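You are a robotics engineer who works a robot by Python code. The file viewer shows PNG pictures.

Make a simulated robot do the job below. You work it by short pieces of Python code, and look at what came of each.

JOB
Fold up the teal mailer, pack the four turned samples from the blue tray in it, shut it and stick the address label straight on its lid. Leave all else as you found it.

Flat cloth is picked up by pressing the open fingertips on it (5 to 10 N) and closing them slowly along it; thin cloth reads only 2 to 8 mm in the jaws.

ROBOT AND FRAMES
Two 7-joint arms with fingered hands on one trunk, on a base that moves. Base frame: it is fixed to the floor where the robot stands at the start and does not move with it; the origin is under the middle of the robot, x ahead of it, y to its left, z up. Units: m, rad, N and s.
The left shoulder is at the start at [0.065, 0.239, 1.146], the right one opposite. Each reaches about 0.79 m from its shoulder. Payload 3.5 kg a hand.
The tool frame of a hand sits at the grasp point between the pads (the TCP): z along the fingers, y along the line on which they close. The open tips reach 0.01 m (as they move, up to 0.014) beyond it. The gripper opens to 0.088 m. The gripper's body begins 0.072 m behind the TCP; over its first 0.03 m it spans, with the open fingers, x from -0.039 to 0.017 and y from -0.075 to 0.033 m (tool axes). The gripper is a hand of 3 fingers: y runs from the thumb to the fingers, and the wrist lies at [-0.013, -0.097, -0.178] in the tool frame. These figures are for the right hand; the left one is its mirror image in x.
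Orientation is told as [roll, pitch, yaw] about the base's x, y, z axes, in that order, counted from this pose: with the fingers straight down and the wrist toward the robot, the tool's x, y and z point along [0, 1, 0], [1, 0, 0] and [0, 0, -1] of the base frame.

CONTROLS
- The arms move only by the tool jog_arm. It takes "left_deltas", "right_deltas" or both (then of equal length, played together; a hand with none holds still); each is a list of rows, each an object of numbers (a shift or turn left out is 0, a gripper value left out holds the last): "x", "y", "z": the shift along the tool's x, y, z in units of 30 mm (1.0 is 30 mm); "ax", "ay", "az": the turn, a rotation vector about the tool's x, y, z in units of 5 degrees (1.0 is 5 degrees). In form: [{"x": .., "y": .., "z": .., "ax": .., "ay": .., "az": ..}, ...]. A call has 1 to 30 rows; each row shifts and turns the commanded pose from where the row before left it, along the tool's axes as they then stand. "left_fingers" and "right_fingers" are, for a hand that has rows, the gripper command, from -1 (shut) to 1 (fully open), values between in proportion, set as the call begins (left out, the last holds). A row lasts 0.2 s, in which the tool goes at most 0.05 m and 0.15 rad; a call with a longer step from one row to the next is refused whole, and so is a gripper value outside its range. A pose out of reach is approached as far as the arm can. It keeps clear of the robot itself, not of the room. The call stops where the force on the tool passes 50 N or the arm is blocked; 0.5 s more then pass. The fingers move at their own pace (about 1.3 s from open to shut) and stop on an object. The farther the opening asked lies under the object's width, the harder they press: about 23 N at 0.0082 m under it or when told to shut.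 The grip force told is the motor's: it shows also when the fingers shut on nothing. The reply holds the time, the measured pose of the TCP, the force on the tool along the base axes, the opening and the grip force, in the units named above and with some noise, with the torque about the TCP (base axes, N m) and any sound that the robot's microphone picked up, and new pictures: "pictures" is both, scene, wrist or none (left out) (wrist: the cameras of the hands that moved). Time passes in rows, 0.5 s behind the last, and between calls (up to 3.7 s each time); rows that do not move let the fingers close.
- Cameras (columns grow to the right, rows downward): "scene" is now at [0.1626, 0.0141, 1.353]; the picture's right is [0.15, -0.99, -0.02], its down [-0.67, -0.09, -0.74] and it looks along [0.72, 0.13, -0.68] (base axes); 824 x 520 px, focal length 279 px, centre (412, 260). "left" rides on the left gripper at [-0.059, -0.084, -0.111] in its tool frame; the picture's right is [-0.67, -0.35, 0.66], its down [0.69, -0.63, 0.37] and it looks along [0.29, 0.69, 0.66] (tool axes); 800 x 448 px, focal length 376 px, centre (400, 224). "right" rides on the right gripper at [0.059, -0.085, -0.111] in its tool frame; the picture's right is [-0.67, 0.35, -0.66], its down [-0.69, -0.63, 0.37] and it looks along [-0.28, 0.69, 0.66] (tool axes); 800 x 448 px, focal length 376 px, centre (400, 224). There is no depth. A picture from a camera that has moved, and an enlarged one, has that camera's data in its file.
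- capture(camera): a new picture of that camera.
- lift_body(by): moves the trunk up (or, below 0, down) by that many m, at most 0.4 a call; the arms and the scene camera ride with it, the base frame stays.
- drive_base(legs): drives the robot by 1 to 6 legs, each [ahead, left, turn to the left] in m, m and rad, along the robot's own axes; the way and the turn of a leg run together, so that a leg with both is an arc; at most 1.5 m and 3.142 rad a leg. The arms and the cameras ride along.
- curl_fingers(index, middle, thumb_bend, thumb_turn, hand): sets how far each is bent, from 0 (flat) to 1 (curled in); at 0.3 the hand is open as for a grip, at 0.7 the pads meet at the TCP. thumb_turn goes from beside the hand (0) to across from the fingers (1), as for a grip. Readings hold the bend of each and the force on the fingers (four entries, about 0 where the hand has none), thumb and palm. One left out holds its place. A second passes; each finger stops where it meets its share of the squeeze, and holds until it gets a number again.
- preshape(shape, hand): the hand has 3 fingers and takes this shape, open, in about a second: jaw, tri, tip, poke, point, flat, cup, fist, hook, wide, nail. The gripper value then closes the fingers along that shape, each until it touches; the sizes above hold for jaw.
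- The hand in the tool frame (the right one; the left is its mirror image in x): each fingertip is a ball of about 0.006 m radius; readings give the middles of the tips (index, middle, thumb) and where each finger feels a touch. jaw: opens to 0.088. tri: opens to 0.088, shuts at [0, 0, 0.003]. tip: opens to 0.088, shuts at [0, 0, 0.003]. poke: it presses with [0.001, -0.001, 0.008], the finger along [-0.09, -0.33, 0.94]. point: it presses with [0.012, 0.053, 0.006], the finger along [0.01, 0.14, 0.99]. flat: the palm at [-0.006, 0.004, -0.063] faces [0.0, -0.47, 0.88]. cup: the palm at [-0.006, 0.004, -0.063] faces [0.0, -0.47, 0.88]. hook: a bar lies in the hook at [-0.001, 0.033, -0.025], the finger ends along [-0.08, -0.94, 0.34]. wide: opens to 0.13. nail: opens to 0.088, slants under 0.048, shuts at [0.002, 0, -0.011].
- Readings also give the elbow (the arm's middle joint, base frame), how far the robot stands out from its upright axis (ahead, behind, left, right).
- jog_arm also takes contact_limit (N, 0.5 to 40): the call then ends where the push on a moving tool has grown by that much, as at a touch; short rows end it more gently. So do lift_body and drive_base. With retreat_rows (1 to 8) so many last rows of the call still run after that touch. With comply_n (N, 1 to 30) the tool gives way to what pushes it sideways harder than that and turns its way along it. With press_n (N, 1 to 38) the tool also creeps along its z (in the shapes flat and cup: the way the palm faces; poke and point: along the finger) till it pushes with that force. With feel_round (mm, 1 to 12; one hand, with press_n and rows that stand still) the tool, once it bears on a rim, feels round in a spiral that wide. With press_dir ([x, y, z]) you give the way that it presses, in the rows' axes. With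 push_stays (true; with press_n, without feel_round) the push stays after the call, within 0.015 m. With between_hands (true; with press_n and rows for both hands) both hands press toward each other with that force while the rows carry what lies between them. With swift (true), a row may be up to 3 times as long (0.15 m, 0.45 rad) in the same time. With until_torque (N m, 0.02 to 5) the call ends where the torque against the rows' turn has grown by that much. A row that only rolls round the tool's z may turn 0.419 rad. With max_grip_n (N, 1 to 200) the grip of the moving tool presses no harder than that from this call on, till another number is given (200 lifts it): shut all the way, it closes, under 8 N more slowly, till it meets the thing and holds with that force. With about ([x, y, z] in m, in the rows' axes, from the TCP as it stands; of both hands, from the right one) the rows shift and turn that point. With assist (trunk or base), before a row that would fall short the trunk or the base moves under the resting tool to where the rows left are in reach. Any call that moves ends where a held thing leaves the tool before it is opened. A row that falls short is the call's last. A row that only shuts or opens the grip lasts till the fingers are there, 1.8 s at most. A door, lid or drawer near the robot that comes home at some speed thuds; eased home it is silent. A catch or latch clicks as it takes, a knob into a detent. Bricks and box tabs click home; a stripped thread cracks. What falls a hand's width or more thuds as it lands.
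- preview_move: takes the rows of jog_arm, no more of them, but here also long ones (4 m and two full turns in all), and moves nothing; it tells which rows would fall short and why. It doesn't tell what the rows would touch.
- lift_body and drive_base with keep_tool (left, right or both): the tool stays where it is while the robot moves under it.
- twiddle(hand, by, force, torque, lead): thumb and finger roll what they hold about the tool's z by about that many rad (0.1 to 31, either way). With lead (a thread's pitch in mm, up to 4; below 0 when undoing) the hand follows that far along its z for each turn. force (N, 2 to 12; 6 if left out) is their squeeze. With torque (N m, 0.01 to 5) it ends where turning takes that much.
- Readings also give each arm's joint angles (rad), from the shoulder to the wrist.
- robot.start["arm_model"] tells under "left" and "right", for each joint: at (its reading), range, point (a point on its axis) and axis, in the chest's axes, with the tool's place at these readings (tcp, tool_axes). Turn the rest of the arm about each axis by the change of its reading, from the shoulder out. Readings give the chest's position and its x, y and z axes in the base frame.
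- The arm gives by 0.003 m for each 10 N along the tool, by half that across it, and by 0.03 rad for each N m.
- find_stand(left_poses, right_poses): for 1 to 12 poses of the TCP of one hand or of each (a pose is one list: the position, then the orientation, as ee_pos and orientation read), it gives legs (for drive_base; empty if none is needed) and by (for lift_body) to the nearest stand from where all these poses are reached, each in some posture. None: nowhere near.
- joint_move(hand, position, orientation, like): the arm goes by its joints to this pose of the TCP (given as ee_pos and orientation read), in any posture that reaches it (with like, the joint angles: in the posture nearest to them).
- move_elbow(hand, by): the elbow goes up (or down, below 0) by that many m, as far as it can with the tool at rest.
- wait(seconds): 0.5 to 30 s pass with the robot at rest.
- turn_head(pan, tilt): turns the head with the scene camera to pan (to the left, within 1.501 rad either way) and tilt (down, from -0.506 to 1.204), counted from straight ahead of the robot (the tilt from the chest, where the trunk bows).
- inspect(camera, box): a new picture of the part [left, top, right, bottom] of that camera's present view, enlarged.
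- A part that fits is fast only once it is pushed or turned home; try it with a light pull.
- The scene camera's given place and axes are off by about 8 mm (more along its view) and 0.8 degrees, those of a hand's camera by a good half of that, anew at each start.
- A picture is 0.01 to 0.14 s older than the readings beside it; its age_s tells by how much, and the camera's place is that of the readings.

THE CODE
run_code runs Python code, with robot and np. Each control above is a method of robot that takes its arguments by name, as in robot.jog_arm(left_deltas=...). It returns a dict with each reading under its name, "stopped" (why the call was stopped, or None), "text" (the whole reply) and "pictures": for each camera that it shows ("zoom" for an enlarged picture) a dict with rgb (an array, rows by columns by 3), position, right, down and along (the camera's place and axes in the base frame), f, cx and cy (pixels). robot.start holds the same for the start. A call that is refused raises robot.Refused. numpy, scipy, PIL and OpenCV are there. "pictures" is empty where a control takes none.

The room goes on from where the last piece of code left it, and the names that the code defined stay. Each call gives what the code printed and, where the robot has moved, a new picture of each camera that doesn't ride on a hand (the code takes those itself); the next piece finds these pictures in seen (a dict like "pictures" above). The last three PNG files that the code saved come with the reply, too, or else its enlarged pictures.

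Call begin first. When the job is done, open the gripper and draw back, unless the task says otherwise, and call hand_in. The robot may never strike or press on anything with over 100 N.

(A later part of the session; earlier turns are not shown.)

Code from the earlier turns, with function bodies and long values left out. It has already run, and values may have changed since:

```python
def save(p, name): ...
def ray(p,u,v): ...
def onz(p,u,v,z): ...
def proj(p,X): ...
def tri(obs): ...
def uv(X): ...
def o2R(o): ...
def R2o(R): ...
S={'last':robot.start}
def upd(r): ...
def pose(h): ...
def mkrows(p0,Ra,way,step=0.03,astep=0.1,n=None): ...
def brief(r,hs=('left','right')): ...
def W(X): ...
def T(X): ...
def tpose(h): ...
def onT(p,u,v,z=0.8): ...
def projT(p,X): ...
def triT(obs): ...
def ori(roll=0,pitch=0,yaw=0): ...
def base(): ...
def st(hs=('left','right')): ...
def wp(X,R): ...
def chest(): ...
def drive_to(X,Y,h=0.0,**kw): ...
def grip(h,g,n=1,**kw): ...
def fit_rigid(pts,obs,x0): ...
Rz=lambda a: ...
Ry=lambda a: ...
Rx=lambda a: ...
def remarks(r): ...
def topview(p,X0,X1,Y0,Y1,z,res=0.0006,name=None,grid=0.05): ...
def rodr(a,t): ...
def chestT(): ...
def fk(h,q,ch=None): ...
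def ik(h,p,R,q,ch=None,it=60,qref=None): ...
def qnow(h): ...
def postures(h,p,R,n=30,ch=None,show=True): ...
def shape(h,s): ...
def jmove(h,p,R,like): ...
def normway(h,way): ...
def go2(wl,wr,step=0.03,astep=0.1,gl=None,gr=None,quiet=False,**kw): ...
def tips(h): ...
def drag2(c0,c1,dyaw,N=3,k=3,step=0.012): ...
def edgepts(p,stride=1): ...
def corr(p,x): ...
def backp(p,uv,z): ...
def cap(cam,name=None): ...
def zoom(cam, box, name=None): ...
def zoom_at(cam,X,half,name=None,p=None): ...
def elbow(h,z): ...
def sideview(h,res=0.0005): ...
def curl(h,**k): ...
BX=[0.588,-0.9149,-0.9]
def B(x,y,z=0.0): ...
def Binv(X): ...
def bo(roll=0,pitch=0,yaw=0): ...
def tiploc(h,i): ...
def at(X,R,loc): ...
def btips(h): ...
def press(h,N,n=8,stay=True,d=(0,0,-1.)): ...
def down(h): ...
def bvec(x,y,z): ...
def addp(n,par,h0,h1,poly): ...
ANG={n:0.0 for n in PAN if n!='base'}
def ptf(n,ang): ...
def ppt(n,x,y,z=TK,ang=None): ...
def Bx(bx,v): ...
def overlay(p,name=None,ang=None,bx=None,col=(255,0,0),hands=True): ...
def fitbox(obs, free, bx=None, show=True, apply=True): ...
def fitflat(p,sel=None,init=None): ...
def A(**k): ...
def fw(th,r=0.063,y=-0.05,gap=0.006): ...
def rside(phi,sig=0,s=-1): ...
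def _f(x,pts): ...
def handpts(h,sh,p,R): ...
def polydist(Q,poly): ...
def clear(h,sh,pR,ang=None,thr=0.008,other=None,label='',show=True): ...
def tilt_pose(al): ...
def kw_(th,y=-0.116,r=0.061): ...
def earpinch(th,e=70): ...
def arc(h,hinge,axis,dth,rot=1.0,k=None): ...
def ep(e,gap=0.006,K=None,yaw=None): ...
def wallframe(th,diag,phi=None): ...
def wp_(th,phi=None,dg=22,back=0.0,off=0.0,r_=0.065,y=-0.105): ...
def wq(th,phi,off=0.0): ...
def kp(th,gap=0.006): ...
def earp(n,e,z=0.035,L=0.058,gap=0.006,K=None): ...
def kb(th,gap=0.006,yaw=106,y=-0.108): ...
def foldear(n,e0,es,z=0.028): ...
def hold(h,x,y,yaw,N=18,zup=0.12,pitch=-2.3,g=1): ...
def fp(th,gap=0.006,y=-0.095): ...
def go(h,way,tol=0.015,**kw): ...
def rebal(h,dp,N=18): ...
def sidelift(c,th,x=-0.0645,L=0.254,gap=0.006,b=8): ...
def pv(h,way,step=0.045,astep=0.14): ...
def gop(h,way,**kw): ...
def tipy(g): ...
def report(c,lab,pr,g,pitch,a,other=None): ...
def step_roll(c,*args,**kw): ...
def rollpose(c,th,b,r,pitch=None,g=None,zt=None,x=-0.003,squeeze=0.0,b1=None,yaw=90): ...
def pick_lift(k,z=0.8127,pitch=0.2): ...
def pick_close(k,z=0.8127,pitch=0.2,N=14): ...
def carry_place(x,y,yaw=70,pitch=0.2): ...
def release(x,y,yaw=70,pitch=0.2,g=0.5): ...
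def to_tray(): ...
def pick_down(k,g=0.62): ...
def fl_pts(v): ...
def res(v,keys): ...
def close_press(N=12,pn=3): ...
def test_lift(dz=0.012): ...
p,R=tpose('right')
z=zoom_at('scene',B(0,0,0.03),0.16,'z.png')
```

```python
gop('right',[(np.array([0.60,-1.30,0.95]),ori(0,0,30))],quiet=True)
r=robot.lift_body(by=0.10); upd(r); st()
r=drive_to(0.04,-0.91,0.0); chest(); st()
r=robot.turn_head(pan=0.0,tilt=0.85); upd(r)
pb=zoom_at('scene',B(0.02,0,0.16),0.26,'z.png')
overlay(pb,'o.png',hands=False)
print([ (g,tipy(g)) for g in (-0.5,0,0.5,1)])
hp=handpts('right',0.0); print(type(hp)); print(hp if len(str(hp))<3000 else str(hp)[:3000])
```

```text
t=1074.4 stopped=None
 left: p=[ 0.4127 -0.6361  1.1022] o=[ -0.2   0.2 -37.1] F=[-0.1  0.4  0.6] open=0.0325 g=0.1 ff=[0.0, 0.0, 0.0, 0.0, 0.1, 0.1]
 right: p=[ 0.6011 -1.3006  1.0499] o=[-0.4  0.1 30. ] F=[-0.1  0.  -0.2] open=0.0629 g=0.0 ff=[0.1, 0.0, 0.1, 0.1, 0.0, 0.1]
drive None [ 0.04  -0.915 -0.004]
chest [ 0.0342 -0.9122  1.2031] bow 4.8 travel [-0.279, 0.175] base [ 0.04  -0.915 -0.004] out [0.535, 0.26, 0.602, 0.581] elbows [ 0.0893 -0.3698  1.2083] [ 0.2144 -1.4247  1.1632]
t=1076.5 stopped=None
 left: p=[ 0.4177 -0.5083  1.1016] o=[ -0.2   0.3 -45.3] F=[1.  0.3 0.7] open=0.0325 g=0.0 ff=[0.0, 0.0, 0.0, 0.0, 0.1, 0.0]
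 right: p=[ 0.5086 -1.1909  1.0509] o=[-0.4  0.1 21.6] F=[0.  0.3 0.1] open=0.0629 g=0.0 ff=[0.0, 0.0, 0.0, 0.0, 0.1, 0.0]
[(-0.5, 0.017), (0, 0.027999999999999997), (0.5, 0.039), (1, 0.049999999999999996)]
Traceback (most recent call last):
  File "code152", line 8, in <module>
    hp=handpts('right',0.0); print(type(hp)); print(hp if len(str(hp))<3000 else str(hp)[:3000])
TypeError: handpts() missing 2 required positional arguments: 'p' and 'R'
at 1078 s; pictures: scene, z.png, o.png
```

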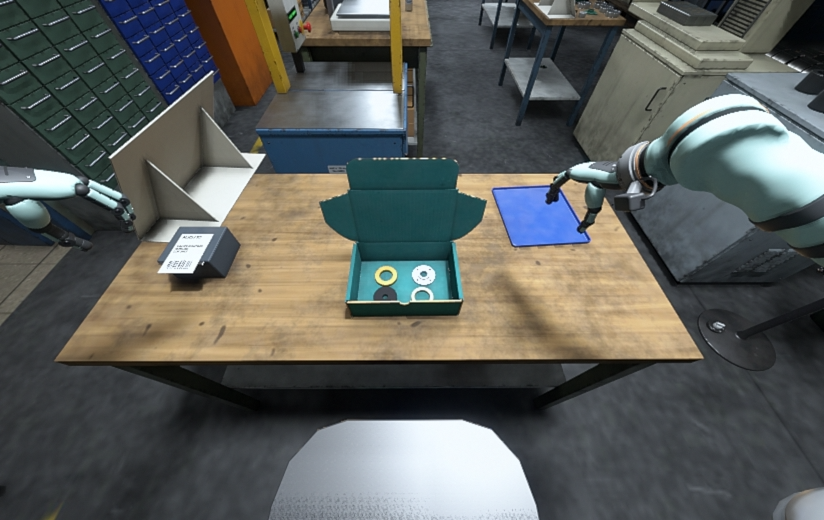

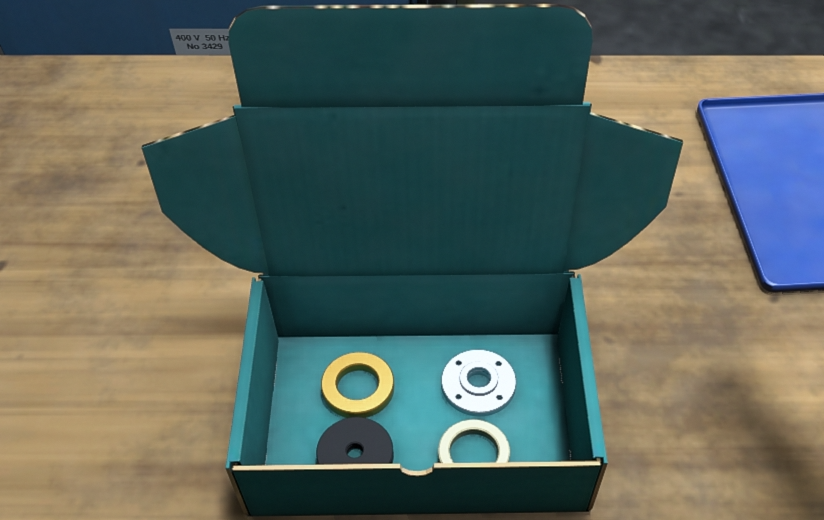

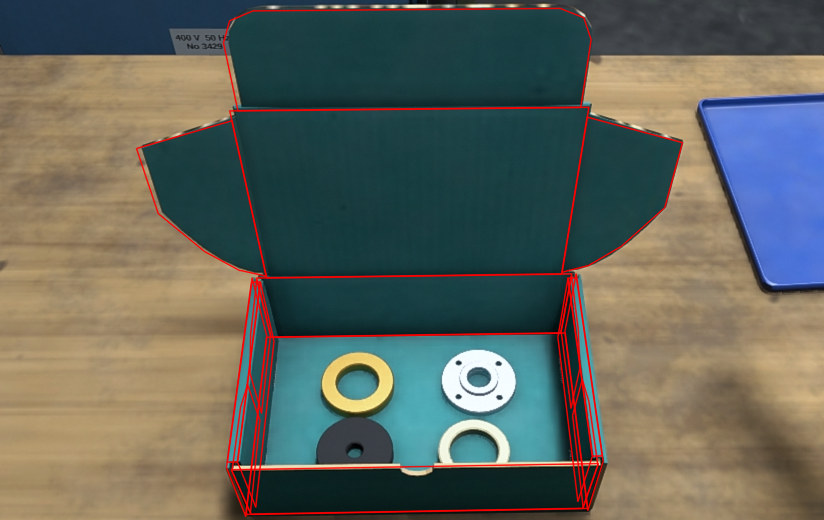

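```python
obs=[(pb,'base',-0.0775,0.121,247,515),(pb,'base',-0.0775,-0.121,591,511),(pb,'F',-0.1512,0.1175,232,466),(pb,'F',-0.1512,-0.1175,602,462),
 (pb,'lid',0.3035,0.11,234,107),(pb,'lid',0.3035,-0.11,591,104),(pb,'dL',0.275,0.174,142,146),(pb,'dR',0.275,-0.174,683,141),(pb,'dL',0.218,0.174,162,212),(pb,'dR',0.218,-0.174,667,207),(pb,'K',0.151,0.1175,257,275),(pb,'K',0.151,-0.1175,577,272)]
fitbox(obs,['pose','lid'])
print(BX,ANG['lid'])
hp=handpts('right',0.0,np.zeros(3),np.eye(3)); print(type(hp)); print(str(hp)[:3500])
print(ppt('lid',0.3035,0,0.0014), Binv(ppt('lid',0.3035,0,0.0014)), Binv(ppt('lid',0.151,0,0.0014)))
```

```text
box [ 0.515  -0.9117  0.3988] {'lid': np.float64(-2.3)} res [ 1 -2 -1 -3  2  2 -1  1  0  0  0  0 -1 -1  2  0  0 -1  0 -1  2  2 -3  2]
[np.float64(0.5149683889616755), np.float64(-0.9116801798044529), np.float64(0.39878616375036474)] -2.323790556772604
<class 'tuple'>
(array(['idx0', 'idx0', 'idx0', 'idx0', 'idx0', 'idx0', 'idx0', 'idx0', 'idx1', 'idx1', 'idx1', 'idx1', 'idx1', 'idx2', 'idx2', 'mid0', 'mid0', 'mid0', 'mid0',
       'mid0', 'mid0', 'mid0', 'mid0', 'mid1', 'mid1', 'mid1', 'mid1', 'mid1', 'mid2', 'mid2', 'mid2', 'thb0', 'thb0', 'thb0', 'thb0', 'thb0', 'thb0', 'thb0',
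       'thb0', 'thb1', 'thb1', 'thb1', 'thb1', 'thb1', 'thb1', 'thb2', 'thb2', 'thb2', 'thb2', 'palm', 'palm', 'palm', 'palm', 'palm', 'palm', 'palm', 'palm',
       'palm', 'palm', 'palm', 'palm', 'palm', 'palm', 'palm', 'palm', 'palm', 'palm', 'palm', 'palm', 'palm', 'palm', 'palm', 'palm', 'palm', 'palm', 'palm',
       'palm', 'flange', 'flange', 'flange', 'flange', 'flange', 'wrist', 'wrist', 'wrist', 'wrist', 'cam', 'cam', 'cam', 'cam', 'cam', 'cam', 'cam', 'cam',
       'cam', 'cam', 'cam', 'cam'], dtype='<U6'), array([[ 0.01  ,  0.027 , -0.066 ],
       [ 0.0096,  0.0276, -0.0604],
       [ 0.0091,  0.0281, -0.0549],
       [ 0.0087,  0.0287, -0.0493],
       [ 0.0083,  0.0293, -0.0437],
       [ 0.0079,  0.0299, -0.0381],
       [ 0.0074,  0.0304, -0.0326],
       [ 0.007 ,  0.031 , -0.027 ],
       [ 0.007 ,  0.031 , -0.027 ],
       [ 0.0067,  0.0305, -0.0217],
       [ 0.0065,  0.03  , -0.0165],
       [ 0.0063,  0.0295, -0.0112],
       [ 0.006 ,  0.029 , -0.006 ],
       [ 0.006 ,  0.029 , -0.006 ],
       [ 0.005 ,  0.0275,  0.0025],
       [-0.011 ,  0.029 , -0.068 ],
       [-0.0109,  0.0309, -0.0626],
       [-0.0107,  0.0327, -0.0573],
       [-0.0106,  0.0346, -0.0519],
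       [-0.0104,  0.0364, -0.0466],
       [-0.0103,  0.0383, -0.0412],
       [-0.0101,  0.0401, -0.0359],
       [-0.01  ,  0.042 , -0.0305],
       [-0.01  ,  0.042 , -0.0305],
       [-0.0097,  0.0404, -0.0249],
       [-0.0095,  0.0387, -0.0192],
       [-0.0092,  0.0371, -0.0136],
       [-0.009 ,  0.0355, -0.008 ],
       [-0.009 ,  0.0355, -0.008 ],
       [-0.009 ,  0.0318, -0.0025],
       [-0.009 ,  0.028 ,  0.003 ],
       [ 0.003 , -0.022 , -0.078 ],
       [ 0.0029, -0.0231, -0.0728],
       [ 0.0027, -0.0241, -0.0676],
       [ 0.0026, -0.0252, -0.0624],
       [ 0.0024, -0.0263, -0.0571],
       [ 0.0023, -0.0274, -0.0519],
       [ 0.0021, -0.0284, -0.0467],
       [ 0.002 , -0.0295, -0.0415],
       [ 0.002 , -0.0295, -0.0415],
       [ 0.0018, -0.0296, -0.0358],
       [ 0.0016, -0.0297, -0.0301],
       [ 0.0014, -0.0298, -0.0244],
       [ 0.0012, -0.0299, -0.0187],
       [ 0.001 , -0.03  , -0.013 ],
       [ 0.001 , -0.03  , -0.013 ],
       [ 0.0007, -0.0293, -0.008 ],
       [ 0.0003, -0.0287, -0.003 ],
       [ 0.    , -0.028 ,  0.002 ],
       [ 0.006 , -0.04  , -0.097 ],
       [ 0.0062, -0.0354, -0.0949],
       [ 0.0063, -0.0308, -0.0928],
       [ 0.0065, -0.0262, -0.0908],
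       [ 0.0066, -0.0215, -0.0887],
       [ 0.0068, -0.0169, -0.0866],
       [ 0.0069, -0.0123, -0.0845],
       [ 0.0071, -0.0077, -0.0825],
       [ 0.0072, -0.0031, -0.0804],
       [ 0.0074,  0.0015, -0.0783],
       [ 0.0075,  0.0062, -0.0762],
       [ 0.0077,  0.0108, -0.0742],
       [ 0.0078,  0.0154, -0.0721],
       [ 0.008 ,  0.02  , -0.07  ],
       [-0.02  , -0.04  , -0.097 ],
       [-0.0194, -0.0352, -0.0949],
       [-0.0188, -0.0305, -0.0928],
       [-0.0182, -0.0257, -0.0908],
       [-0.0175, -0.0209, -0.0887],
       [-0.0169, -0.0162, -0.0866],
       [-0.0163, -0.0114, -0.0845],
       [-0.0157, -0.0066, -0.0825],
       [-0.0151, -0.0018, -0.0804],
       [-0.0145,  0.0029, -0.0783],
       [-0.0138,  0.0077, -0
[0.0858 0.     0.2272] [-0.4228  0.9146 -0.5738] [-0.4304  0.9147 -0.7262]
at 1078 s; pictures: none, as the robot has not moved
```

```python
def pframe(panel,ang):
    o=ppt(panel,0,0,0,ang); ex=ppt(panel,1,0,0,ang)-o; ey=ppt(panel,0,1,0,ang)-o; ez=ppt(panel,0,0,1,ang)-o
    return o,np.column_stack([ex,ey,ez])
def toT(pb_,Rb_): return B(*pb_), Rz(BX[2])@Rb_
def fork(lam,tau,g=-0.2,a=15,et=0.057,yt=-0.076,gap=0.0):
    ang=A(lid=lam,tuck=tau); o,M=pframe('tuck',ang)
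    ty=tipy(g); thb=np.array([0,-ty,0.002]); idx=np.array([0.005,ty,0.0025])
    def Rl(psi):
        R0=np.column_stack([[0,0,-1.],[-1.,0,0],[0,1.,0]])   # tool x=-n, y=-e, z=+y in flat coords (e,y,n)
        return Rz(a)@R0@Rz(psi)
    ps=np.arange(-60,60,0.1); need=0.0147+2*gap
    psi=min(ps,key=lambda q:abs((Rl(q)@(idx-thb))[2]-need)); R=Rl(psi)
    tp=np.array([0.3035+et,yt,-0.006-gap]); p=tp-R@thb
    fork.info=(psi,(p+R@idx)-np.array([0.3035,0,0]))
    return toT(o+M@p,M@R)
for lam,tau in [(0,0),(5,30),(8,60),(8,90),(8,108)]:
    w=fork(lam,tau); print(lam,tau,w[0].round(3),'wrist',(w[0]+w[1]@np.array([-0.013,-0.097,-0.178])).round(3),fork.info)
    clear('right',-0.2,w,A(lid=lam,tuck=tau),thr=0.008,other=(-0.8,(B(-0.02,0.116,0.048),bo(0,2.5,-90))))
    clear('left',-0.8,(B(-0.02,0.116,0.048),bo(0,2.5,-90)),A(lid=lam,tuck=tau),thr=0.02) if tau==108 else None
print(qnow('right'))
postures('right',*fork(0,0),n=20)
postures('right',*fork(8,108),n=20)
```

```text
0 0 [ 0.593 -0.995  1.065] wrist [ 0.623 -1.142  1.202] (np.float64(24.100000000001188), array([ 0.0133, -0.0872,  0.0087]))
 right lid/idx1:7 lid/idx2:8 tuck/idx0:6 tuck/idx1:-1 tuck/idx2:-0 tuck/thb1:0 tuck/thb2:-0
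5 30 [ 0.559 -0.995  1.057] wrist [ 0.506 -1.143  1.185] (np.float64(24.100000000001188), array([ 0.0133, -0.0872,  0.0087]))
 right lid/idx1:7 lid/idx2:8 tuck/idx0:6 tuck/idx1:-1 tuck/idx2:-0 tuck/thb1:0 tuck/thb2:-0
8 60 [ 0.539 -0.995  1.039] wrist [ 0.425 -1.143  1.117] (np.float64(24.100000000001188), array([ 0.0133, -0.0872,  0.0087]))
 right lid/idx1:7 lid/idx2:8 tuck/idx0:6 tuck/idx1:-1 tuck/idx2:-0 tuck/thb1:0 tuck/thb2:-0
8 90 [ 0.538 -0.995  1.02 ] wrist [ 0.4   -1.144  1.03 ] (np.float64(24.100000000001188), array([ 0.0133, -0.0872,  0.0087]))
 right lid/idx1:5 lid/idx2:6 lid/mid1:5 lid/mid2:7 tuck/idx0:6 tuck/idx1:-1 tuck/idx2:-0 tuck/thb1:0 tuck/thb2:-0 dR/idx0:7 dR/idx1:6 dR/mid0:5 dR/mid1:5
8 108 [ 0.542 -0.995  1.009] wrist [ 0.408 -1.144  0.976] (np.float64(24.100000000001188), array([ 0.0133, -0.0872,  0.0087]))
 right lid/idx0:5 lid/idx1:2 lid/idx2:3 lid/mid0:3 lid/mid1:-3 lid/mid2:-1 tuck/idx0:6 tuck/idx1:-1 tuck/idx2:-0 tuck/thb1:0 tuck/thb2:0 dR/idx0:3 dR/idx1:3 dR/mid0:-4 dR/mid1:-4 dR/mid2:7
 left eFL/idx0:20 eFL/idx1:10 eFL/idx2:4 eFL/mid1:14 eFL/mid2:4 eFL/thb0:16 eFL/thb1:7 eFL/thb2:2 eKL/mid1:19 eKL/mid2:12 eKL/thb2:19 oL/idx1:14 oL/idx2:8 oL/mid1:18 oL/mid2:8 oL/thb0:10 oL/thb1:3 oL/thb2:-2 sL/idx0:17 sL/idx1:15 sL/idx2:19 sL/mid1:19 sL/thb0:10 sL/thb1:5 sL/thb2:11 iL/idx0:17 iL/idx1:7 iL/idx2:1 iL/mid1:11 iL/mid2:1 iL/thb0:15 iL/thb1:10 iL/thb2:5
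[ 0.726  1.318 -0.426  2.077  1.658 -1.457  0.885]
   [ 1.34  0.74 -0.96  1.08 -1.66  1.87 -1.33] 0.99 [ 0.37 -1.27  1.18]
   [ 1.97 -0.09  2.34  1.08 -0.47 -2.47  2.29] 0.22 [ 0.37 -1.03  1.26]
   [ 1.98  0.68 -2.37  1.08 -2.55 -1.48  2.23] 0.2 [ 0.37 -1.21  1.32]
   [ 1.13  0.42 -0.22  1.07  2.42 -2.52 -2.81] 0.2 [ 0.36 -1.21  1.1 ]
   [ 2.   -0.06  2.44  1.08  0.73  2.38 -2.71] 0.13 [ 0.37 -1.03  1.27]
   [ 0.31  0.59 -0.49  1.85 -1.91  0.08 -2.15] 0.67 [ 0.17 -1.3   0.96]
   [ 0.31  0.6  -0.5   1.85  1.2  -0.07  1.11] 0.67 [ 0.17 -1.31  0.96]
   [ 0.34  0.64 -0.55  1.85  0.3  -0.03  2.03] 0.67 [ 0.18 -1.31  0.97]
   [ 0.36  0.67 -0.58  1.85  2.17  0.04  0.14] 0.66 [ 0.18 -1.32  0.97]
   [ 0.74  0.97 -1.16  1.87 -1.2  -0.59 -2.11] 0.65 [ 0.25 -1.37  1.07]
   [ 0.84  1.   -1.29  1.87  1.64  0.7   0.74] 0.64 [ 0.27 -1.37  1.09]
   [ 1.11  1.02 -1.66  1.87 -1.   -0.97 -1.86] 0.64 [ 0.3  -1.35  1.14]
   [ 1.15  1.02 -1.71  1.87  1.63  1.01  0.77] 0.64 [ 0.31 -1.35  1.15]
at 1078 s; pictures: none, as the robot has not moved
```

```python
GF=-0.35
def fk_(lam,tau,**k): 
    kk=dict(g=GF,a=12,et=0.059,yt=-0.074); kk.update(k); return fork(lam,tau,**kk)
seq=[(-2,0),(0,15),(3,30),(5,45),(6,60),(6,75),(6,90),(6,100)]
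for lam,tau in [seq[0]]+seq[-2:]:
    w=fk_(lam,tau); print(lam,tau,fork.info,end=''); clear('right',GF,w,A(lid=lam,tuck=tau),thr=0.007)
w0=fk_(-2.3,0,gap=0.005); print(fork.info)
wa=(w0[0]-0.06*w0[1][:,2],w0[1])
clear('right',GF,w0,ANG,thr=0.007); clear('right',GF,wa,ANG,thr=0.03)
print(pv('right',[wa,w0]+[fk_(*s) for s in seq]))
q=qnow('right')
for w in [wa,w0]+[fk_(*s) for s in seq]:
    out=ik('right',w[0],w[1],q); q=out[0] if isinstance(out,tuple) else out; print(out)
```

```text
-2 0 (np.float64(28.100000000001245), array([ 0.0216, -0.0814,  0.0087])) right tuck/idx0:3 tuck/idx1:-0 tuck/idx2:-0 tuck/thb1:1 tuck/thb2:0
6 90 (np.float64(28.100000000001245), array([ 0.0216, -0.0814,  0.0087])) right tuck/idx0:3 tuck/idx1:-0 tuck/idx2:-0 tuck/thb1:1 tuck/thb2:-0
6 100 (np.float64(28.100000000001245), array([ 0.0216, -0.0814,  0.0087])) right lid/mid0:6 lid/mid1:6 tuck/idx0:3 tuck/idx1:-0 tuck/idx2:-0 tuck/thb1:1 tuck/thb2:-0 dR/mid0:6 dR/mid1:6
(np.float64(44.20000000000148), array([ 0.027 , -0.0803,  0.0137]))
 right tuck/idx1:6 tuck/idx2:5 tuck/thb1:7 tuck/thb2:5
 right tuck/idx2:29 tuck/thb2:29
PREVIEW right right hand would fall short: row 7, 8, 9, 10, 11, 12 (row 7: joint 5 at its end (1 is at the shoulder); short by 0.004 m and 0.052 rad; another posture of the arm reaches the last pose; with assist the robot looks for a place from which the rows are in reach)
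right fingertips at the last pose, as now bent (base frame): [[1.119, -0.267, 1.011], [1.116, -0.268, 0.997], [1.06, -0.311, 1.023]]
False
(array([ 2.9471, -0.3814, -0.2396,  0.0549,  2.5694, -2.1745, -1.6445]), np.float64(0.7337947532352681), np.float64(0.020000000000000004), array([[ 0.0711, -1.0861,  1.2009],
       [ 0.0778, -1.1419,  1.2382],
       [ 0.0956, -1.0672,  1.2859],
       [ 0.1089, -0.8874,  1.3988],
       [ 0.1507, -0.8153,  1.4463],
       [ 0.1786, -0.6528,  1.5492],
       [ 0.1672, -0.6312,  1.5   ]]))
(array([ 2.9471,  0.2779,  0.0785,  0.0549,  2.2373, -2.2479, -2.982 ]), np.float64(0.8540122409559188), np.float64(0.020000000000000004), array([[ 0.0711, -1.0861,  1.2009],
       [ 0.0778, -1.1419,  1.2382],
       [ 0.1021, -1.1138,  1.3206],
       [ 0.1313, -1.0487,  1.521 ],
       [ 0.1792, -1.0196,  1.5988],
       [ 0.2214, -0.9594,  1.7787],
       [ 0.2207, -0.9125,  1.7502]]))
(array([ 2.9471,  0.3784, -0.0411,  0.0549,  1.9081, -1.6555, -2.982 ]), np.float64(0.8855747793522525), np.float64(0.020000000000000004), array([[ 0.0711, -1.0861,  1.2009],
       [ 0.0778, -1.1419,  1.2382],
       [ 0.1022, -1.1226,  1.323 ],
       [ 0.1316, -1.0745,  1.5281],
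       [ 0.1797, -1.0572,  1.6093],
       [ 0.2221, -1.0146,  1.7941],
       [ 0.235 , -0.9613,  1.7897]]))
(array([ 2.9471,  0.7272,  0.0574,  0.0549,  1.885 , -1.6704, -2.982 ]), np.float64(0.9465935887170049), np.float64(0.020000000000000004), array([[ 0.0711, -1.0861,  1.2009],
       [ 0.0778, -1.1419,  1.2382],
       [ 0.1007, -1.1538,  1.3248],
       [ 0.1263, -1.1815,  1.5341],
       [ 0.173 , -1.194 ,  1.617 ],
       [ 0.2121, -1.2196,  1.8057],
       [ 0.2261, -1.1683,  1.8196]]))
(array([ 2.9471,  0.7274,  0.0539,  0.0549,  1.7874, -1.21  , -2.982 ]), np.float64(1.0339228603981925), np.float64(0.020000000000000004), array([[ 0.0711, -1.0861,  1.2009],
       [ 0.0778, -1.1419,  1.2382],
       [ 0.1007, -1.1538,  1.3248],
       [ 0.1263, -1.1815,  1.5341],
       [ 0.173 , -1.1941,  1.617 ],
       [ 0.2121, -1.2197,  1.8057],
       [ 0.2251, -1.1771,  1.8379]]))
(array([ 2.9471,  0.8487, -0.3322,  0.0549,  1.3296, -0.8601, -2.982 ]), np.float64(1.104008807898115), np.float64(0.020000000000000004), array([[ 0.0711, -1.0861,  1.2009],
       [ 0.0778, -1.1419,  1.2382],
       [ 0.0995, -1.1646,  1.3229],
       [ 0.1252, -1.2067,  1.5298],
       [ 0.1683, -1.239 ,  1.6092],
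       [ 0.2058, -1.2838,  1.7946],
       [ 0.2426, -1.2701,  1.833 ]]))
(array([ 2.9471,  1.7228, -0.7784,  0.0549,  0.8761, -2.2962, -2.982 ]), np.float64(1.0866218566470518), np.float64(0.020000000000000004), array([[ 0.0711, -1.0861,  1.2009],
       [ 0.0778, -1.1419,  1.2382],
       [ 0.0831, -1.2234,  1.2768],
       [ 0.0812, -1.4035,  1.3899],
       [ 0.0986, -1.4955,  1.4106],
       [ 0.1048, -1.667 ,  1.502 ],
       [ 0.1328, -1.6753,  1.4555]]))
(array([ 0.3598,  0.1346, -0.0083,  2.0519, -2.8155,  1.5336, -1.947 ]), np.float64(0.008106932551004318), np.float64(0.046814028984331735), array([[ 0.0711, -1.0861,  1.2009],
       [ 0.0778, -1.1532,  1.2015],
       [ 0.1023, -1.1638,  1.1152],
       [ 0.1869, -1.1854,  0.9213],
       [ 0.2731, -1.1733,  0.9616],
       [ 0.4142, -1.144 ,  1.092 ],
       [ 0.4484, -1.1074,  1.0695]]))
(array([ 0.3086,  0.4515, -0.2639,  1.9898, -2.4643,  0.8245, -1.7613]), np.float64(8.136113000232545e-07), np.float64(0.3980697121655834), array([[ 0.0711, -1.0861,  1.2009],
       [ 0.0769, -1.1533,  1.2013],
       [ 0.0975, -1.1916,  1.1222],
       [ 0.1727, -1.2718,  0.9401],
       [ 0.2602, -1.237 ,  0.9583],
       [ 0.4098, -1.147 ,  1.0438],
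       [ 0.4485, -1.1099,  1.0319]]))
(array([ 0.2783,  0.4571, -0.3032,  1.928 , -2.287 ,  0.5753, -1.9451]), np.float64(3.67543780439565e-05), np.float64(0.5753403248256581), array([[ 0.0711, -1.0861,  1.2009],
       [ 0.0763, -1.1533,  1.2012],
       [ 0.0943, -1.1924,  1.1217],
       [ 0.1631, -1.2735,  0.9376],
       [ 0.2521, -1.2387,  0.9461],
       [ 0.4096, -1.147 ,  1.0139],
       [ 0.4498, -1.1099,  1.0089]]))
at 1078 s; pictures: scene
```

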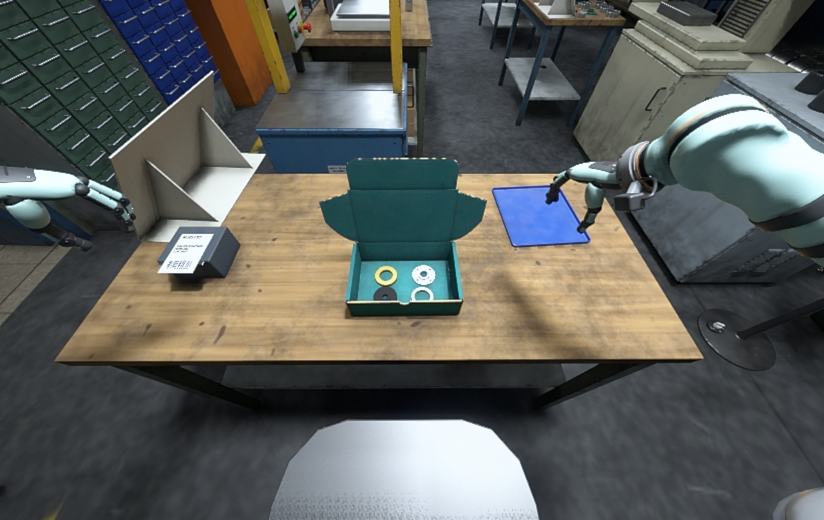

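```python
def fork2(lam,tau,g=-0.25,a=30,ef=0.057,yf=-0.066,gap=0.0):
    ang=A(lid=lam,tuck=tau); o,M=pframe('tuck',ang)
    ty=tipy(g); thb=np.array([0,-ty,0.002]); idx=np.array([0.005,ty,0.0025])
    def Rl(psi):
        R0=np.column_stack([[0,0,1.],[1.,0,0],[0,1.,0]])   # tool x=+n, y=+e, z=+y
        return Rz(a)@R0@Rz(psi)
    ps=np.arange(-60,60,0.1); need=0.0147+2*gap
    psi=min(ps,key=lambda q:abs((Rl(q)@(thb-idx))[2]-need)); R=Rl(psi)
    tp=np.array([0.3035+ef,yf,-0.006-gap]); p=tp-R@idx
    fork2.info=(round(psi,1),((p+R@thb)-np.array([0.3035,0,0])).round(4))
    return toT(o+M@p,M@R)
from scipy.spatial.transform import Slerp, Rotation as Ro
def ikpath(h,way,q=None,start=None,show=True):
    q=np.array(qnow(h) if q is None else q); p0,R0=tpose(h) if start is None else start; ok=True
    for p,R in way:
        n=int(max(np.linalg.norm(p-p0)/0.02,np.linalg.norm(Ro.from_matrix(R0.T@R).as_rotvec())/0.08))+1
        sl=Slerp([0,1],Ro.from_matrix([R0,R])); me=0; mm=9
        for t in np.linspace(0,1,n+1)[1:]:
            out=ik(h,p0+(p-p0)*t,sl(t).as_matrix(),q); q=out[0]; me=max(me,out[1]); mm=min(mm,out[2])
        if show: print('  ',q.round(2),'err %.4f margin %.2f'%(me,mm),'elbow',out[3][3].round(2))
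        ok&=me<0.003; p0,R0=p,R
    return ok
for a in (20,35):
    print('a',a)
    for lam,tau in [seq[0]]+seq[-1:]:
        w=fork2(lam,tau,a=a); print(lam,tau,fork2.info,(w[0]+w[1]@np.array([-0.013,-0.097,-0.178])).round(3),end=''); clear('right',-0.25,w,A(lid=lam,tuck=tau),thr=0.007)
    w0=fork2(-2.3,0,a=a,gap=0.005); wa=(w0[0]-0.06*w0[1][:,2],w0[1])
    way=[wa,w0]+[fork2(*s,a=a) for s in seq]
    print(pv('right',way)); ikpath('right',way)
```

```text
a 20
-2 0 (np.float64(25.3), array([ 0.0169, -0.0811,  0.0087])) [ 0.575 -1.186  1.039] right tuck/idx0:3 tuck/idx1:-1 tuck/idx2:-0 tuck/thb1:1 tuck/thb2:0
6 100 (np.float64(25.3), array([ 0.0169, -0.0811,  0.0087])) [ 0.578 -1.186  0.999] right tuck/idx0:3 tuck/idx1:-1 tuck/idx2:-0 tuck/thb1:1 tuck/thb2:0
True
   [ 0.71  0.26  0.24  1.33  2.14 -1.46 -0.07] err 0.0000 margin 0.48 elbow [ 0.28 -1.21  0.98]
   [ 0.7   0.12  0.21  1.35  2.01 -1.4  -0.12] err 0.0000 margin 0.52 elbow [ 0.28 -1.17  0.97]
   [ 0.76  0.1   0.28  1.19  2.19 -1.59 -0.38] err 0.0000 margin 0.51 elbow [ 0.29 -1.16  0.99]
   [ 0.75  0.05  0.35  1.22  2.26 -1.73 -0.61] err 0.0000 margin 0.45 elbow [ 0.29 -1.15  0.98]
   [ 0.73  0.01  0.39  1.25  2.37 -1.9  -0.84] err 0.0000 margin 0.41 elbow [ 0.28 -1.14  0.97]
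   [ 0.72  0.01  0.4   1.24  2.49 -2.05 -1.05] err 0.0000 margin 0.37 elbow [ 0.28 -1.14  0.97]
   [ 0.71  0.03  0.36  1.21  2.6  -2.17 -1.27] err 0.0001 margin 0.26 elbow [ 0.28 -1.15  0.97]
   [ 0.72  0.09  0.29  1.15  2.7  -2.26 -1.52] err 0.0001 margin 0.16 elbow [ 0.28 -1.16  0.98]
   [ 0.73  0.14  0.2   1.1   2.77 -2.32 -1.78] err 0.0001 margin 0.09 elbow [ 0.29 -1.17  0.98]
   [ 0.74  0.17  0.15  1.06  2.8  -2.36 -1.95] err 0.0001 margin 0.06 elbow [ 0.29 -1.18  0.99]
a 35
-2 0 (np.float64(25.3), array([ 0.0222, -0.091 ,  0.0087])) [ 0.577 -1.191  1.095] right tuck/idx0:6 tuck/idx1:-1 tuck/idx2:-0 tuck/thb1:1 tuck/thb2:0
6 100 (np.float64(25.3), array([ 0.0222, -0.091 ,  0.0087])) [ 0.525 -1.192  0.984] right tuck/idx0:6 tuck/idx1:-1 tuck/idx2:-0 tuck/thb1:1 tuck/thb2:0
True
   [ 0.78  0.48 -0.    1.41  2.09 -1.37  0.03] err 0.0000 margin 0.48 elbow [ 0.3  -1.26  1.02]
   [ 0.75  0.35 -0.03  1.42  1.96 -1.31 -0.01] err 0.0000 margin 0.75 elbow [ 0.29 -1.23  1.  ]
   [ 0.8   0.3   0.06  1.28  2.12 -1.5  -0.29] err 0.0000 margin 0.70 elbow [ 0.3  -1.21  1.01]
   [ 0.72  0.22  0.14  1.4   2.11 -1.55 -0.53] err 0.0000 margin 0.62 elbow [ 0.29 -1.19  0.98]
   [ 0.64  0.14  0.21  1.5   2.15 -1.62 -0.81] err 0.0000 margin 0.54 elbow [ 0.26 -1.18  0.96]
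   [ 0.58  0.08  0.25  1.54  2.22 -1.71 -1.1 ] err 0.0000 margin 0.48 elbow [ 0.25 -1.17  0.95]
   [ 0.55  0.05  0.27  1.53  2.3  -1.8  -1.38] err 0.0000 margin 0.45 elbow [ 0.24 -1.16  0.94]
   [ 0.54  0.03  0.28  1.48  2.39 -1.91 -1.64] err 0.0000 margin 0.43 elbow [ 0.23 -1.15  0.94]
   [ 0.55  0.03  0.29  1.41  2.47 -2.02 -1.9 ] err 0.0000 margin 0.39 elbow [ 0.24 -1.15  0.94]
   [ 0.57  0.03  0.3   1.34  2.52 -2.11 -2.06] err 0.0000 margin 0.35 elbow [ 0.24 -1.15  0.95]
at 1078 s; pictures: scene
```

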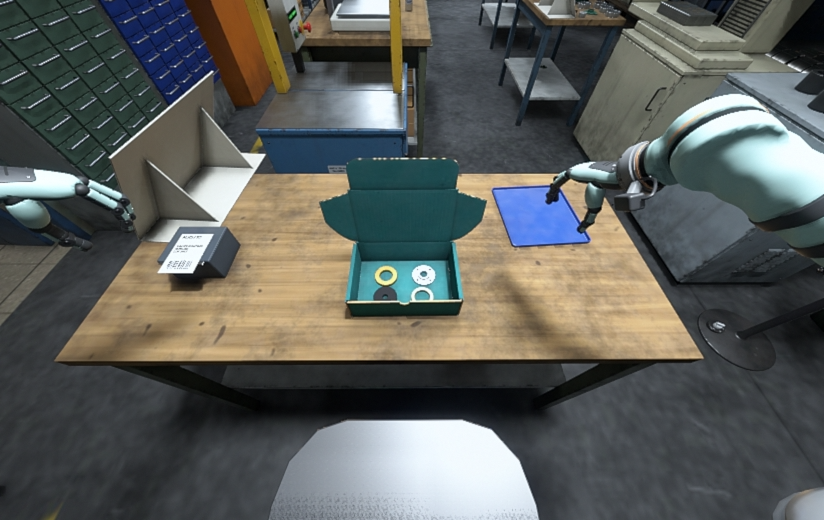

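```python
def holdwall(h,x=-0.02,N=15):
    sg=1 if h=='left' else -1
    R=bo(0,2.5,-90*sg); p=B(x,0.1175*sg,0.048)
    gop(h,[(p+np.array([0,0,0.085]),R)],grip=-0.2,quiet=True)
    go(h,[(p,R)],step=0.012,quiet=True)
    r=robot.jog_arm(**{h+'_deltas':[{}]*5,h+'_fingers':-1,'max_grip_n':N}); upd(r); st([h]); print(btips(h))
def leavewall(h):
    r=robot.jog_arm(**{h+'_deltas':[{}]*3,h+'_fingers':-0.2,'max_grip_n':200}); upd(r)
    p,R=tpose(h); go(h,[(p+np.array([0,0,0.07]),R)],step=0.015,quiet=True)
gop('left',[(np.array([0.46,-0.70,1.0]),ori(0,0,-70))],quiet=True)
holdwall('left')
GF=-0.25
w0=fork2(-2.3,0,a=35,gap=0.005); wa=(w0[0]-0.06*w0[1][:,2],w0[1])
r=gop('right',[(wa[0]+np.array([-0.05,-0.04,0.01]),wa[1]),wa],grip=GF,max_grip_n=200)
pr=cap('right','r.png'); overlay(pr,'ro.png')
```

```text
t=1085.7 stopped=None
 left: p=[ 0.4938 -0.7963  0.8481] o=[  0.    2.5 -89.5] F=[-1.9  1.4 -0.8] open=0.0049 g=14.5 ff=[8.7, 4.9, 0.0, 0.1, 14.5, 0.1]
[[-0.0222  0.11    0.0438]
 [-0.0104  0.1102  0.0441]
 [-0.0197  0.1265  0.045 ]]
t=1089.1 stopped=None
 right: p=[ 0.6089 -1.0397  1.1037] o=[ 43.9 -37.1  34.2] F=[ 0.2 -0.5 -0.7] open=0.0328 g=0.0 ff=[0.0, 0.1, 0.0, 0.0, 0.0, 0.0]
at 1089 s; pictures: scene, r.png, ro.png
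```

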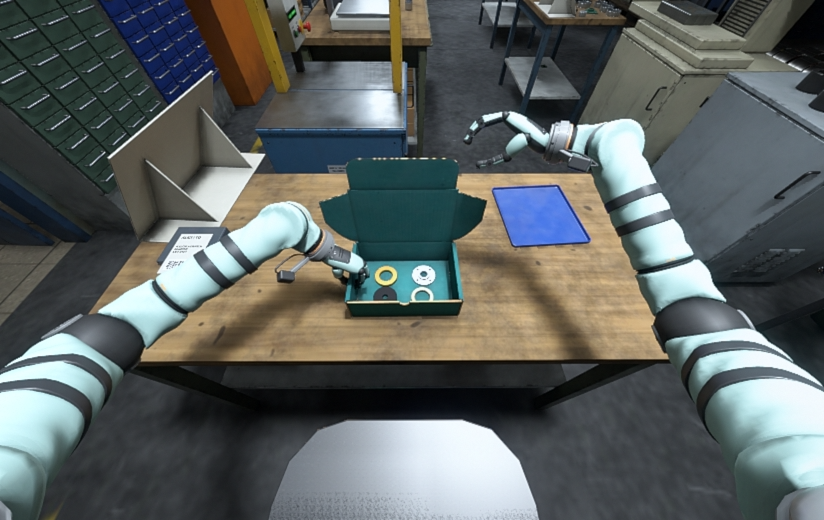

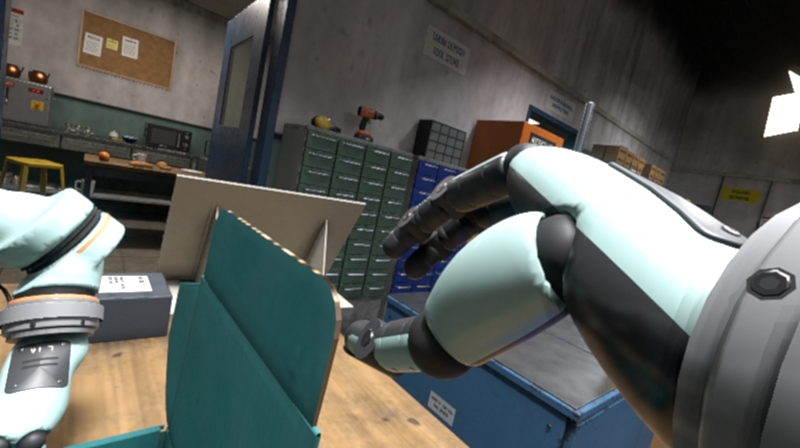

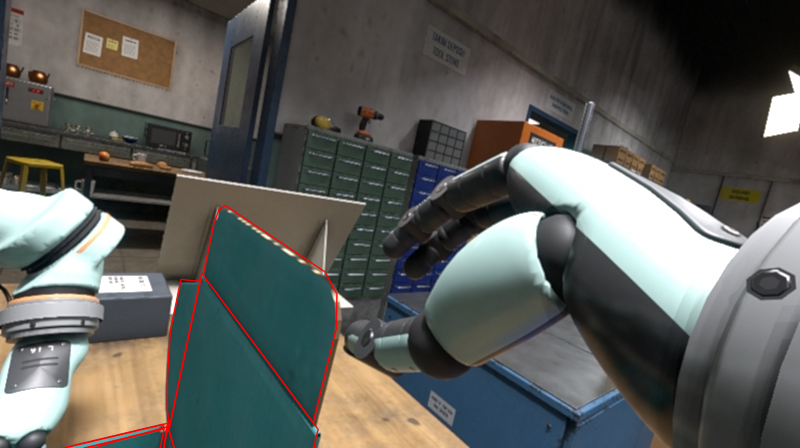

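```python
def f2(l,t,**k): return fork2(l,t,a=35,**k)
r=go('right',[w0],step=0.008,contact_limit=3)
r=go('right',[f2(-2.3,0)],astep=0.05,quiet=True)
for l,t in [(0,15),(3,30),(5,45)]:
    r=go('right',[f2(l,t)],astep=0.07); print('  left F',S['last']['left_contact_force'], S['last'].get('right_touch'),S['last']['right_wrist_torque'])
pr=cap('right'); overlay(pr,'ro.png',ang=A(lid=5,tuck=45))
pl=cap('left'); overlay(pl,'lo.png',ang=A(lid=5,tuck=45))
```

```text
t=1092.0 stopped=None
 right: p=[ 0.6051 -0.9902  1.0696] o=[ 44.6 -36.8  33.8] F=[ 0.3 -0.4  0. ] open=0.0328 g=0.0 ff=[0.1, 0.0, 0.0, 0.0, 0.0, 0.0]
t=1094.9 stopped=None
 right: p=[ 0.5876 -0.9935  1.0693] o=[ 11.3 -55.4  66.7] F=[-0.4 -1.1 -0.1] open=0.0313 g=0.3 ff=[2.5, 0.1, 0.1, 0.1, 3.0, 0.0]
  left F [1.2, 0.4, 0.2] [[0.0082, 0.0226, 0.0012], None, [-0.0035, -0.0224, 0.004]] [-0.09, 0.05, -0.05]
t=1096.4 stopped=None
 right: p=[ 0.5669 -0.9927  1.0611] o=[-20.6 -59.   93.9] F=[-1.4 -0.7  2.5] open=0.0323 g=0.0 ff=[6.0, 0.0, 0.0, 0.1, 5.8, 0.0]
  left F [-0.8, -0.7, -0.3] [[0.0088, 0.0253, -0.0008], None, [-0.0029, -0.0215, 0.0036]] [-0.13, 0.25, -0.13]
t=1097.9 stopped=None
 right: p=[ 0.5539 -0.9917  1.0564] o=[-51.1 -53.8 119.2] F=[-0.7 -0.7  3. ] open=0.0342 g=0.1 ff=[6.8, 0.0, 0.0, 0.1, 6.3, 0.0]
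  left F [0.5, -0.2, -0.3] [[0.0086, 0.0226, -0.0002], None, [-0.0041, -0.0227, 0.0032]] [-0.09, 0.25, -0.12]
at 1098 s; pictures: scene, ro.png, lo.png
```

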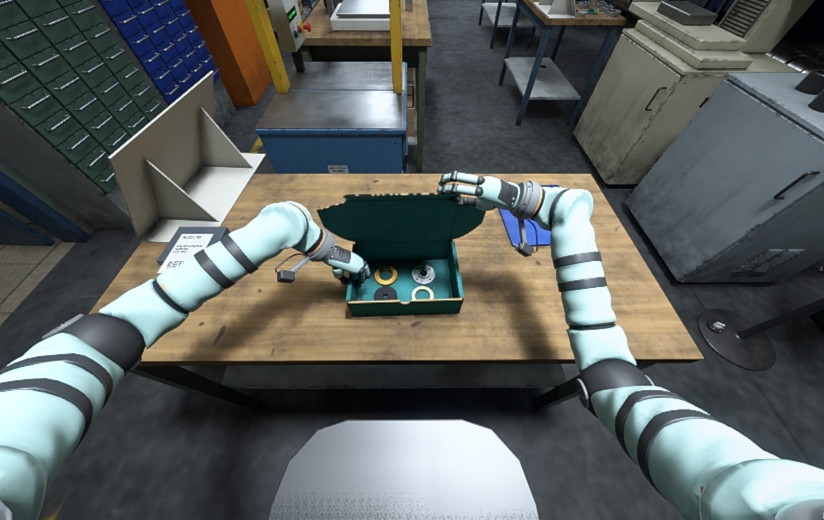

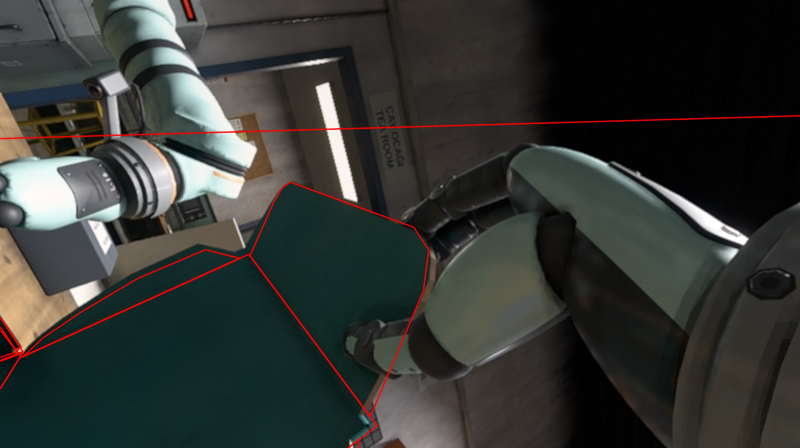

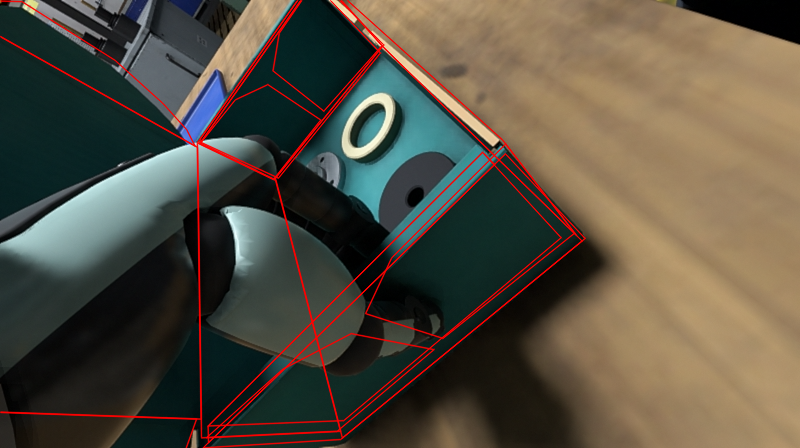

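```python
for l,t in [(6,60),(6,75),(6,90),(6,100)]:
    r=go('right',[f2(l,t)],astep=0.07); print('  left F',S['last']['left_contact_force'], S['last'].get('right_touch'),S['last']['right_wrist_torque'])
pr=cap('right','r.png'); overlay(pr,'ro.png',ang=A(lid=6,tuck=100))
ps=zoom_at('scene',B(0.02,0,0.16),0.2); overlay(ps,'so.png',ang=A(lid=6,tuck=100))
```

```text
t=1099.2 stopped=None
 right: p=[ 0.5423 -0.9937  1.0467] o=[-70.7 -44.1 134.1] F=[-0.9  2.1  1.3] open=0.0326 g=0.1 ff=[6.3, 0.0, 0.0, 0.0, 5.1, 0.0]
  left F [1.2, -1.4, 0.0] [[0.0089, 0.0211, 0.001], None, [-0.0051, -0.0221, 0.0027]] [-0.09, 0.24, -0.05]
t=1100.7 stopped=None
 right: p=[ 0.5405 -0.9914  1.0366] o=[-83.3 -33.  142.4] F=[-0.6 -1.8  1.5] open=0.0326 g=0.0 ff=[5.2, 0.0, 0.0, 0.0, 3.6, 0.1]
  left F [0.2, 0.9, -0.4] [[0.0074, 0.0208, 0.0031], None, [-0.0057, -0.0221, 0.0032]] [-0.04, 0.17, -0.07]
t=1102.0 stopped=None
 right: p=[ 0.5395 -0.9918  1.0261] o=[-93.3 -20.8 146.9] F=[-0.9 -0.3  2.4] open=0.0316 g=0.0 ff=[4.7, 0.1, 0.0, 0.0, 2.6, 0.0]
  left F [2.0, 0.3, 0.6] [[0.0089, 0.0212, 0.0031], None, [-0.0054, -0.0215, 0.003]] [-0.04, 0.17, 0.0]
t=1103.1 stopped=None
 right: p=[ 0.5413 -0.992   1.0207] o=[-99.2 -12.3 148.5] F=[-0.9  1.8  1.3] open=0.0332 g=0.0 ff=[4.4, 0.0, 0.0, 0.0, 2.8, 0.0]
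  left F [1.1, 0.2, -0.7] [[0.0088, 0.0215, 0.0034], None, [-0.0038, -0.0227, 0.0033]] [-0.02, 0.14, 0.03]
at 1103 s; pictures: scene, r.png, ro.png, so.png
```

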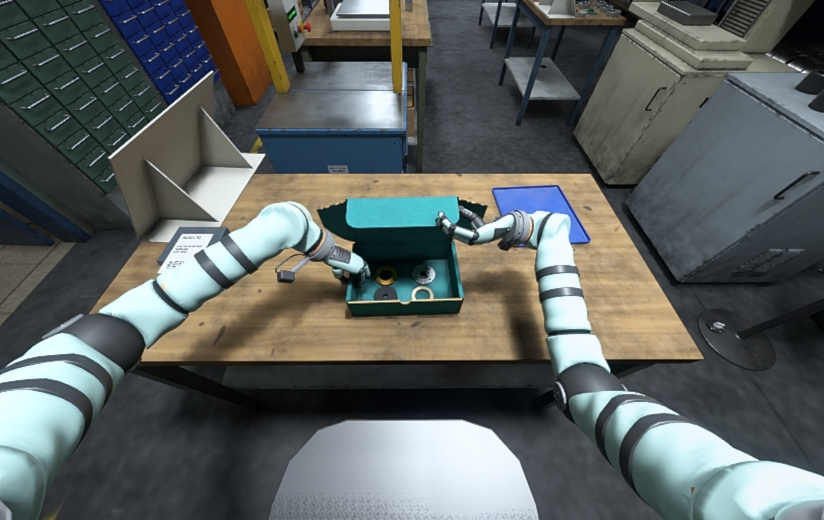

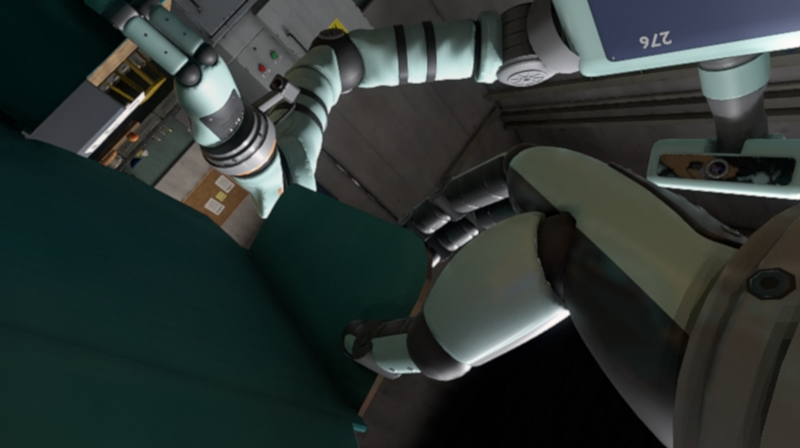

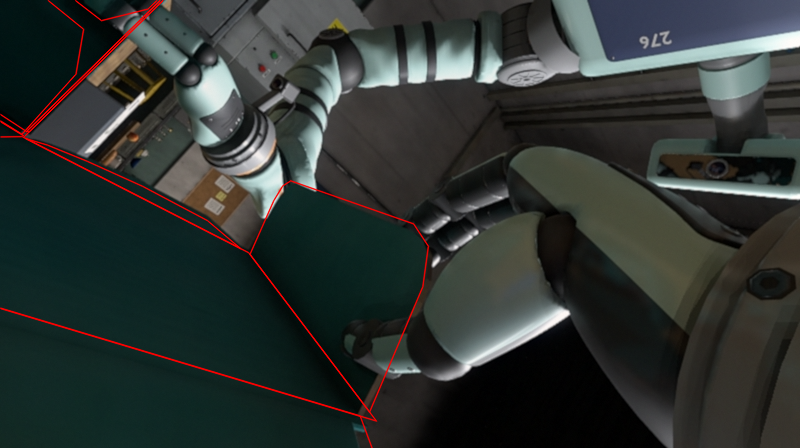

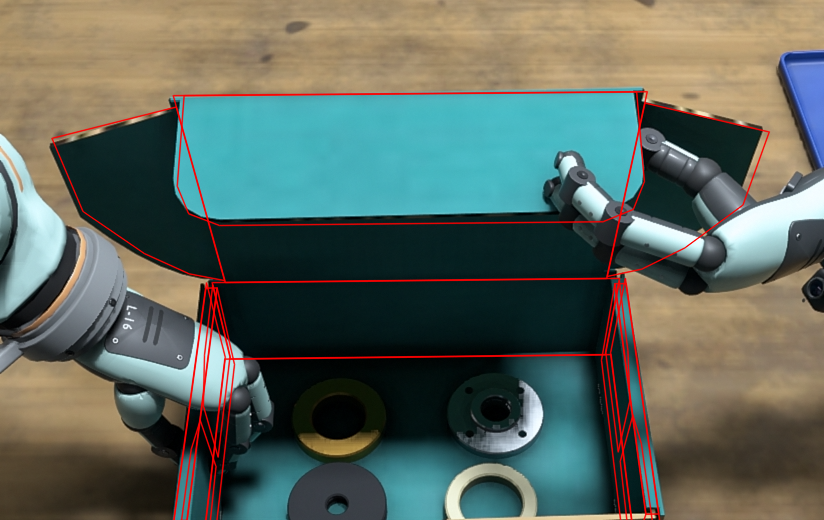

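```python
for l,t in [(4,88),(2,76)]:
    r=go('right',[f2(l,t)],astep=0.07); print(S['last'].get('right_touch'),S['last']['right_wrist_torque'])
r=go('right',[f2(1,64,gap=0.005)],astep=0.07); print(S['last'].get('right_touch'),S['last']['right_wrist_torque'])
pr=cap('right'); overlay(pr,'ro.png',ang=A(lid=1,tuck=64))
```

```text
t=1104.3 stopped=None
 right: p=[ 0.5449 -0.9931  1.0278] o=[-90.5 -23.9 145.4] F=[-0.9 -0.3  0.2] open=0.0313 g=0.1 ff=[2.7, 0.1, 0.0, 0.0, 1.9, 0.0]
[[0.0086, 0.0208, 0.0027], None, [-0.0069, -0.0209, 0.0026]] [0.0, 0.09, 0.01]
t=1106.2 stopped=None
 right: p=[ 0.5494 -0.9932  1.0391] o=[-81.1 -35.2 140.8] F=[0.7 1.6 0.2] open=0.0334 g=0.0 ff=[1.2, 0.0, 0.0, 0.1, 0.5, 0.0]
[[0.009, 0.0197, 0.0028], None, [-0.0049, -0.0208, 0.0036]] [-0.01, 0.06, 0.01]
t=1108.0 stopped=None
 right: p=[ 0.5569 -0.9913  1.0467] o=[-62.5 -57.9 124.3] F=[ 0.1  0.2 -0.3] open=0.0335 g=0.0 ff=[0.0, 0.0, 0.1, 0.0, 0.0, 0.0]
None [-0.02, -0.01, -0.04]
at 1108 s; pictures: scene, ro.png
```

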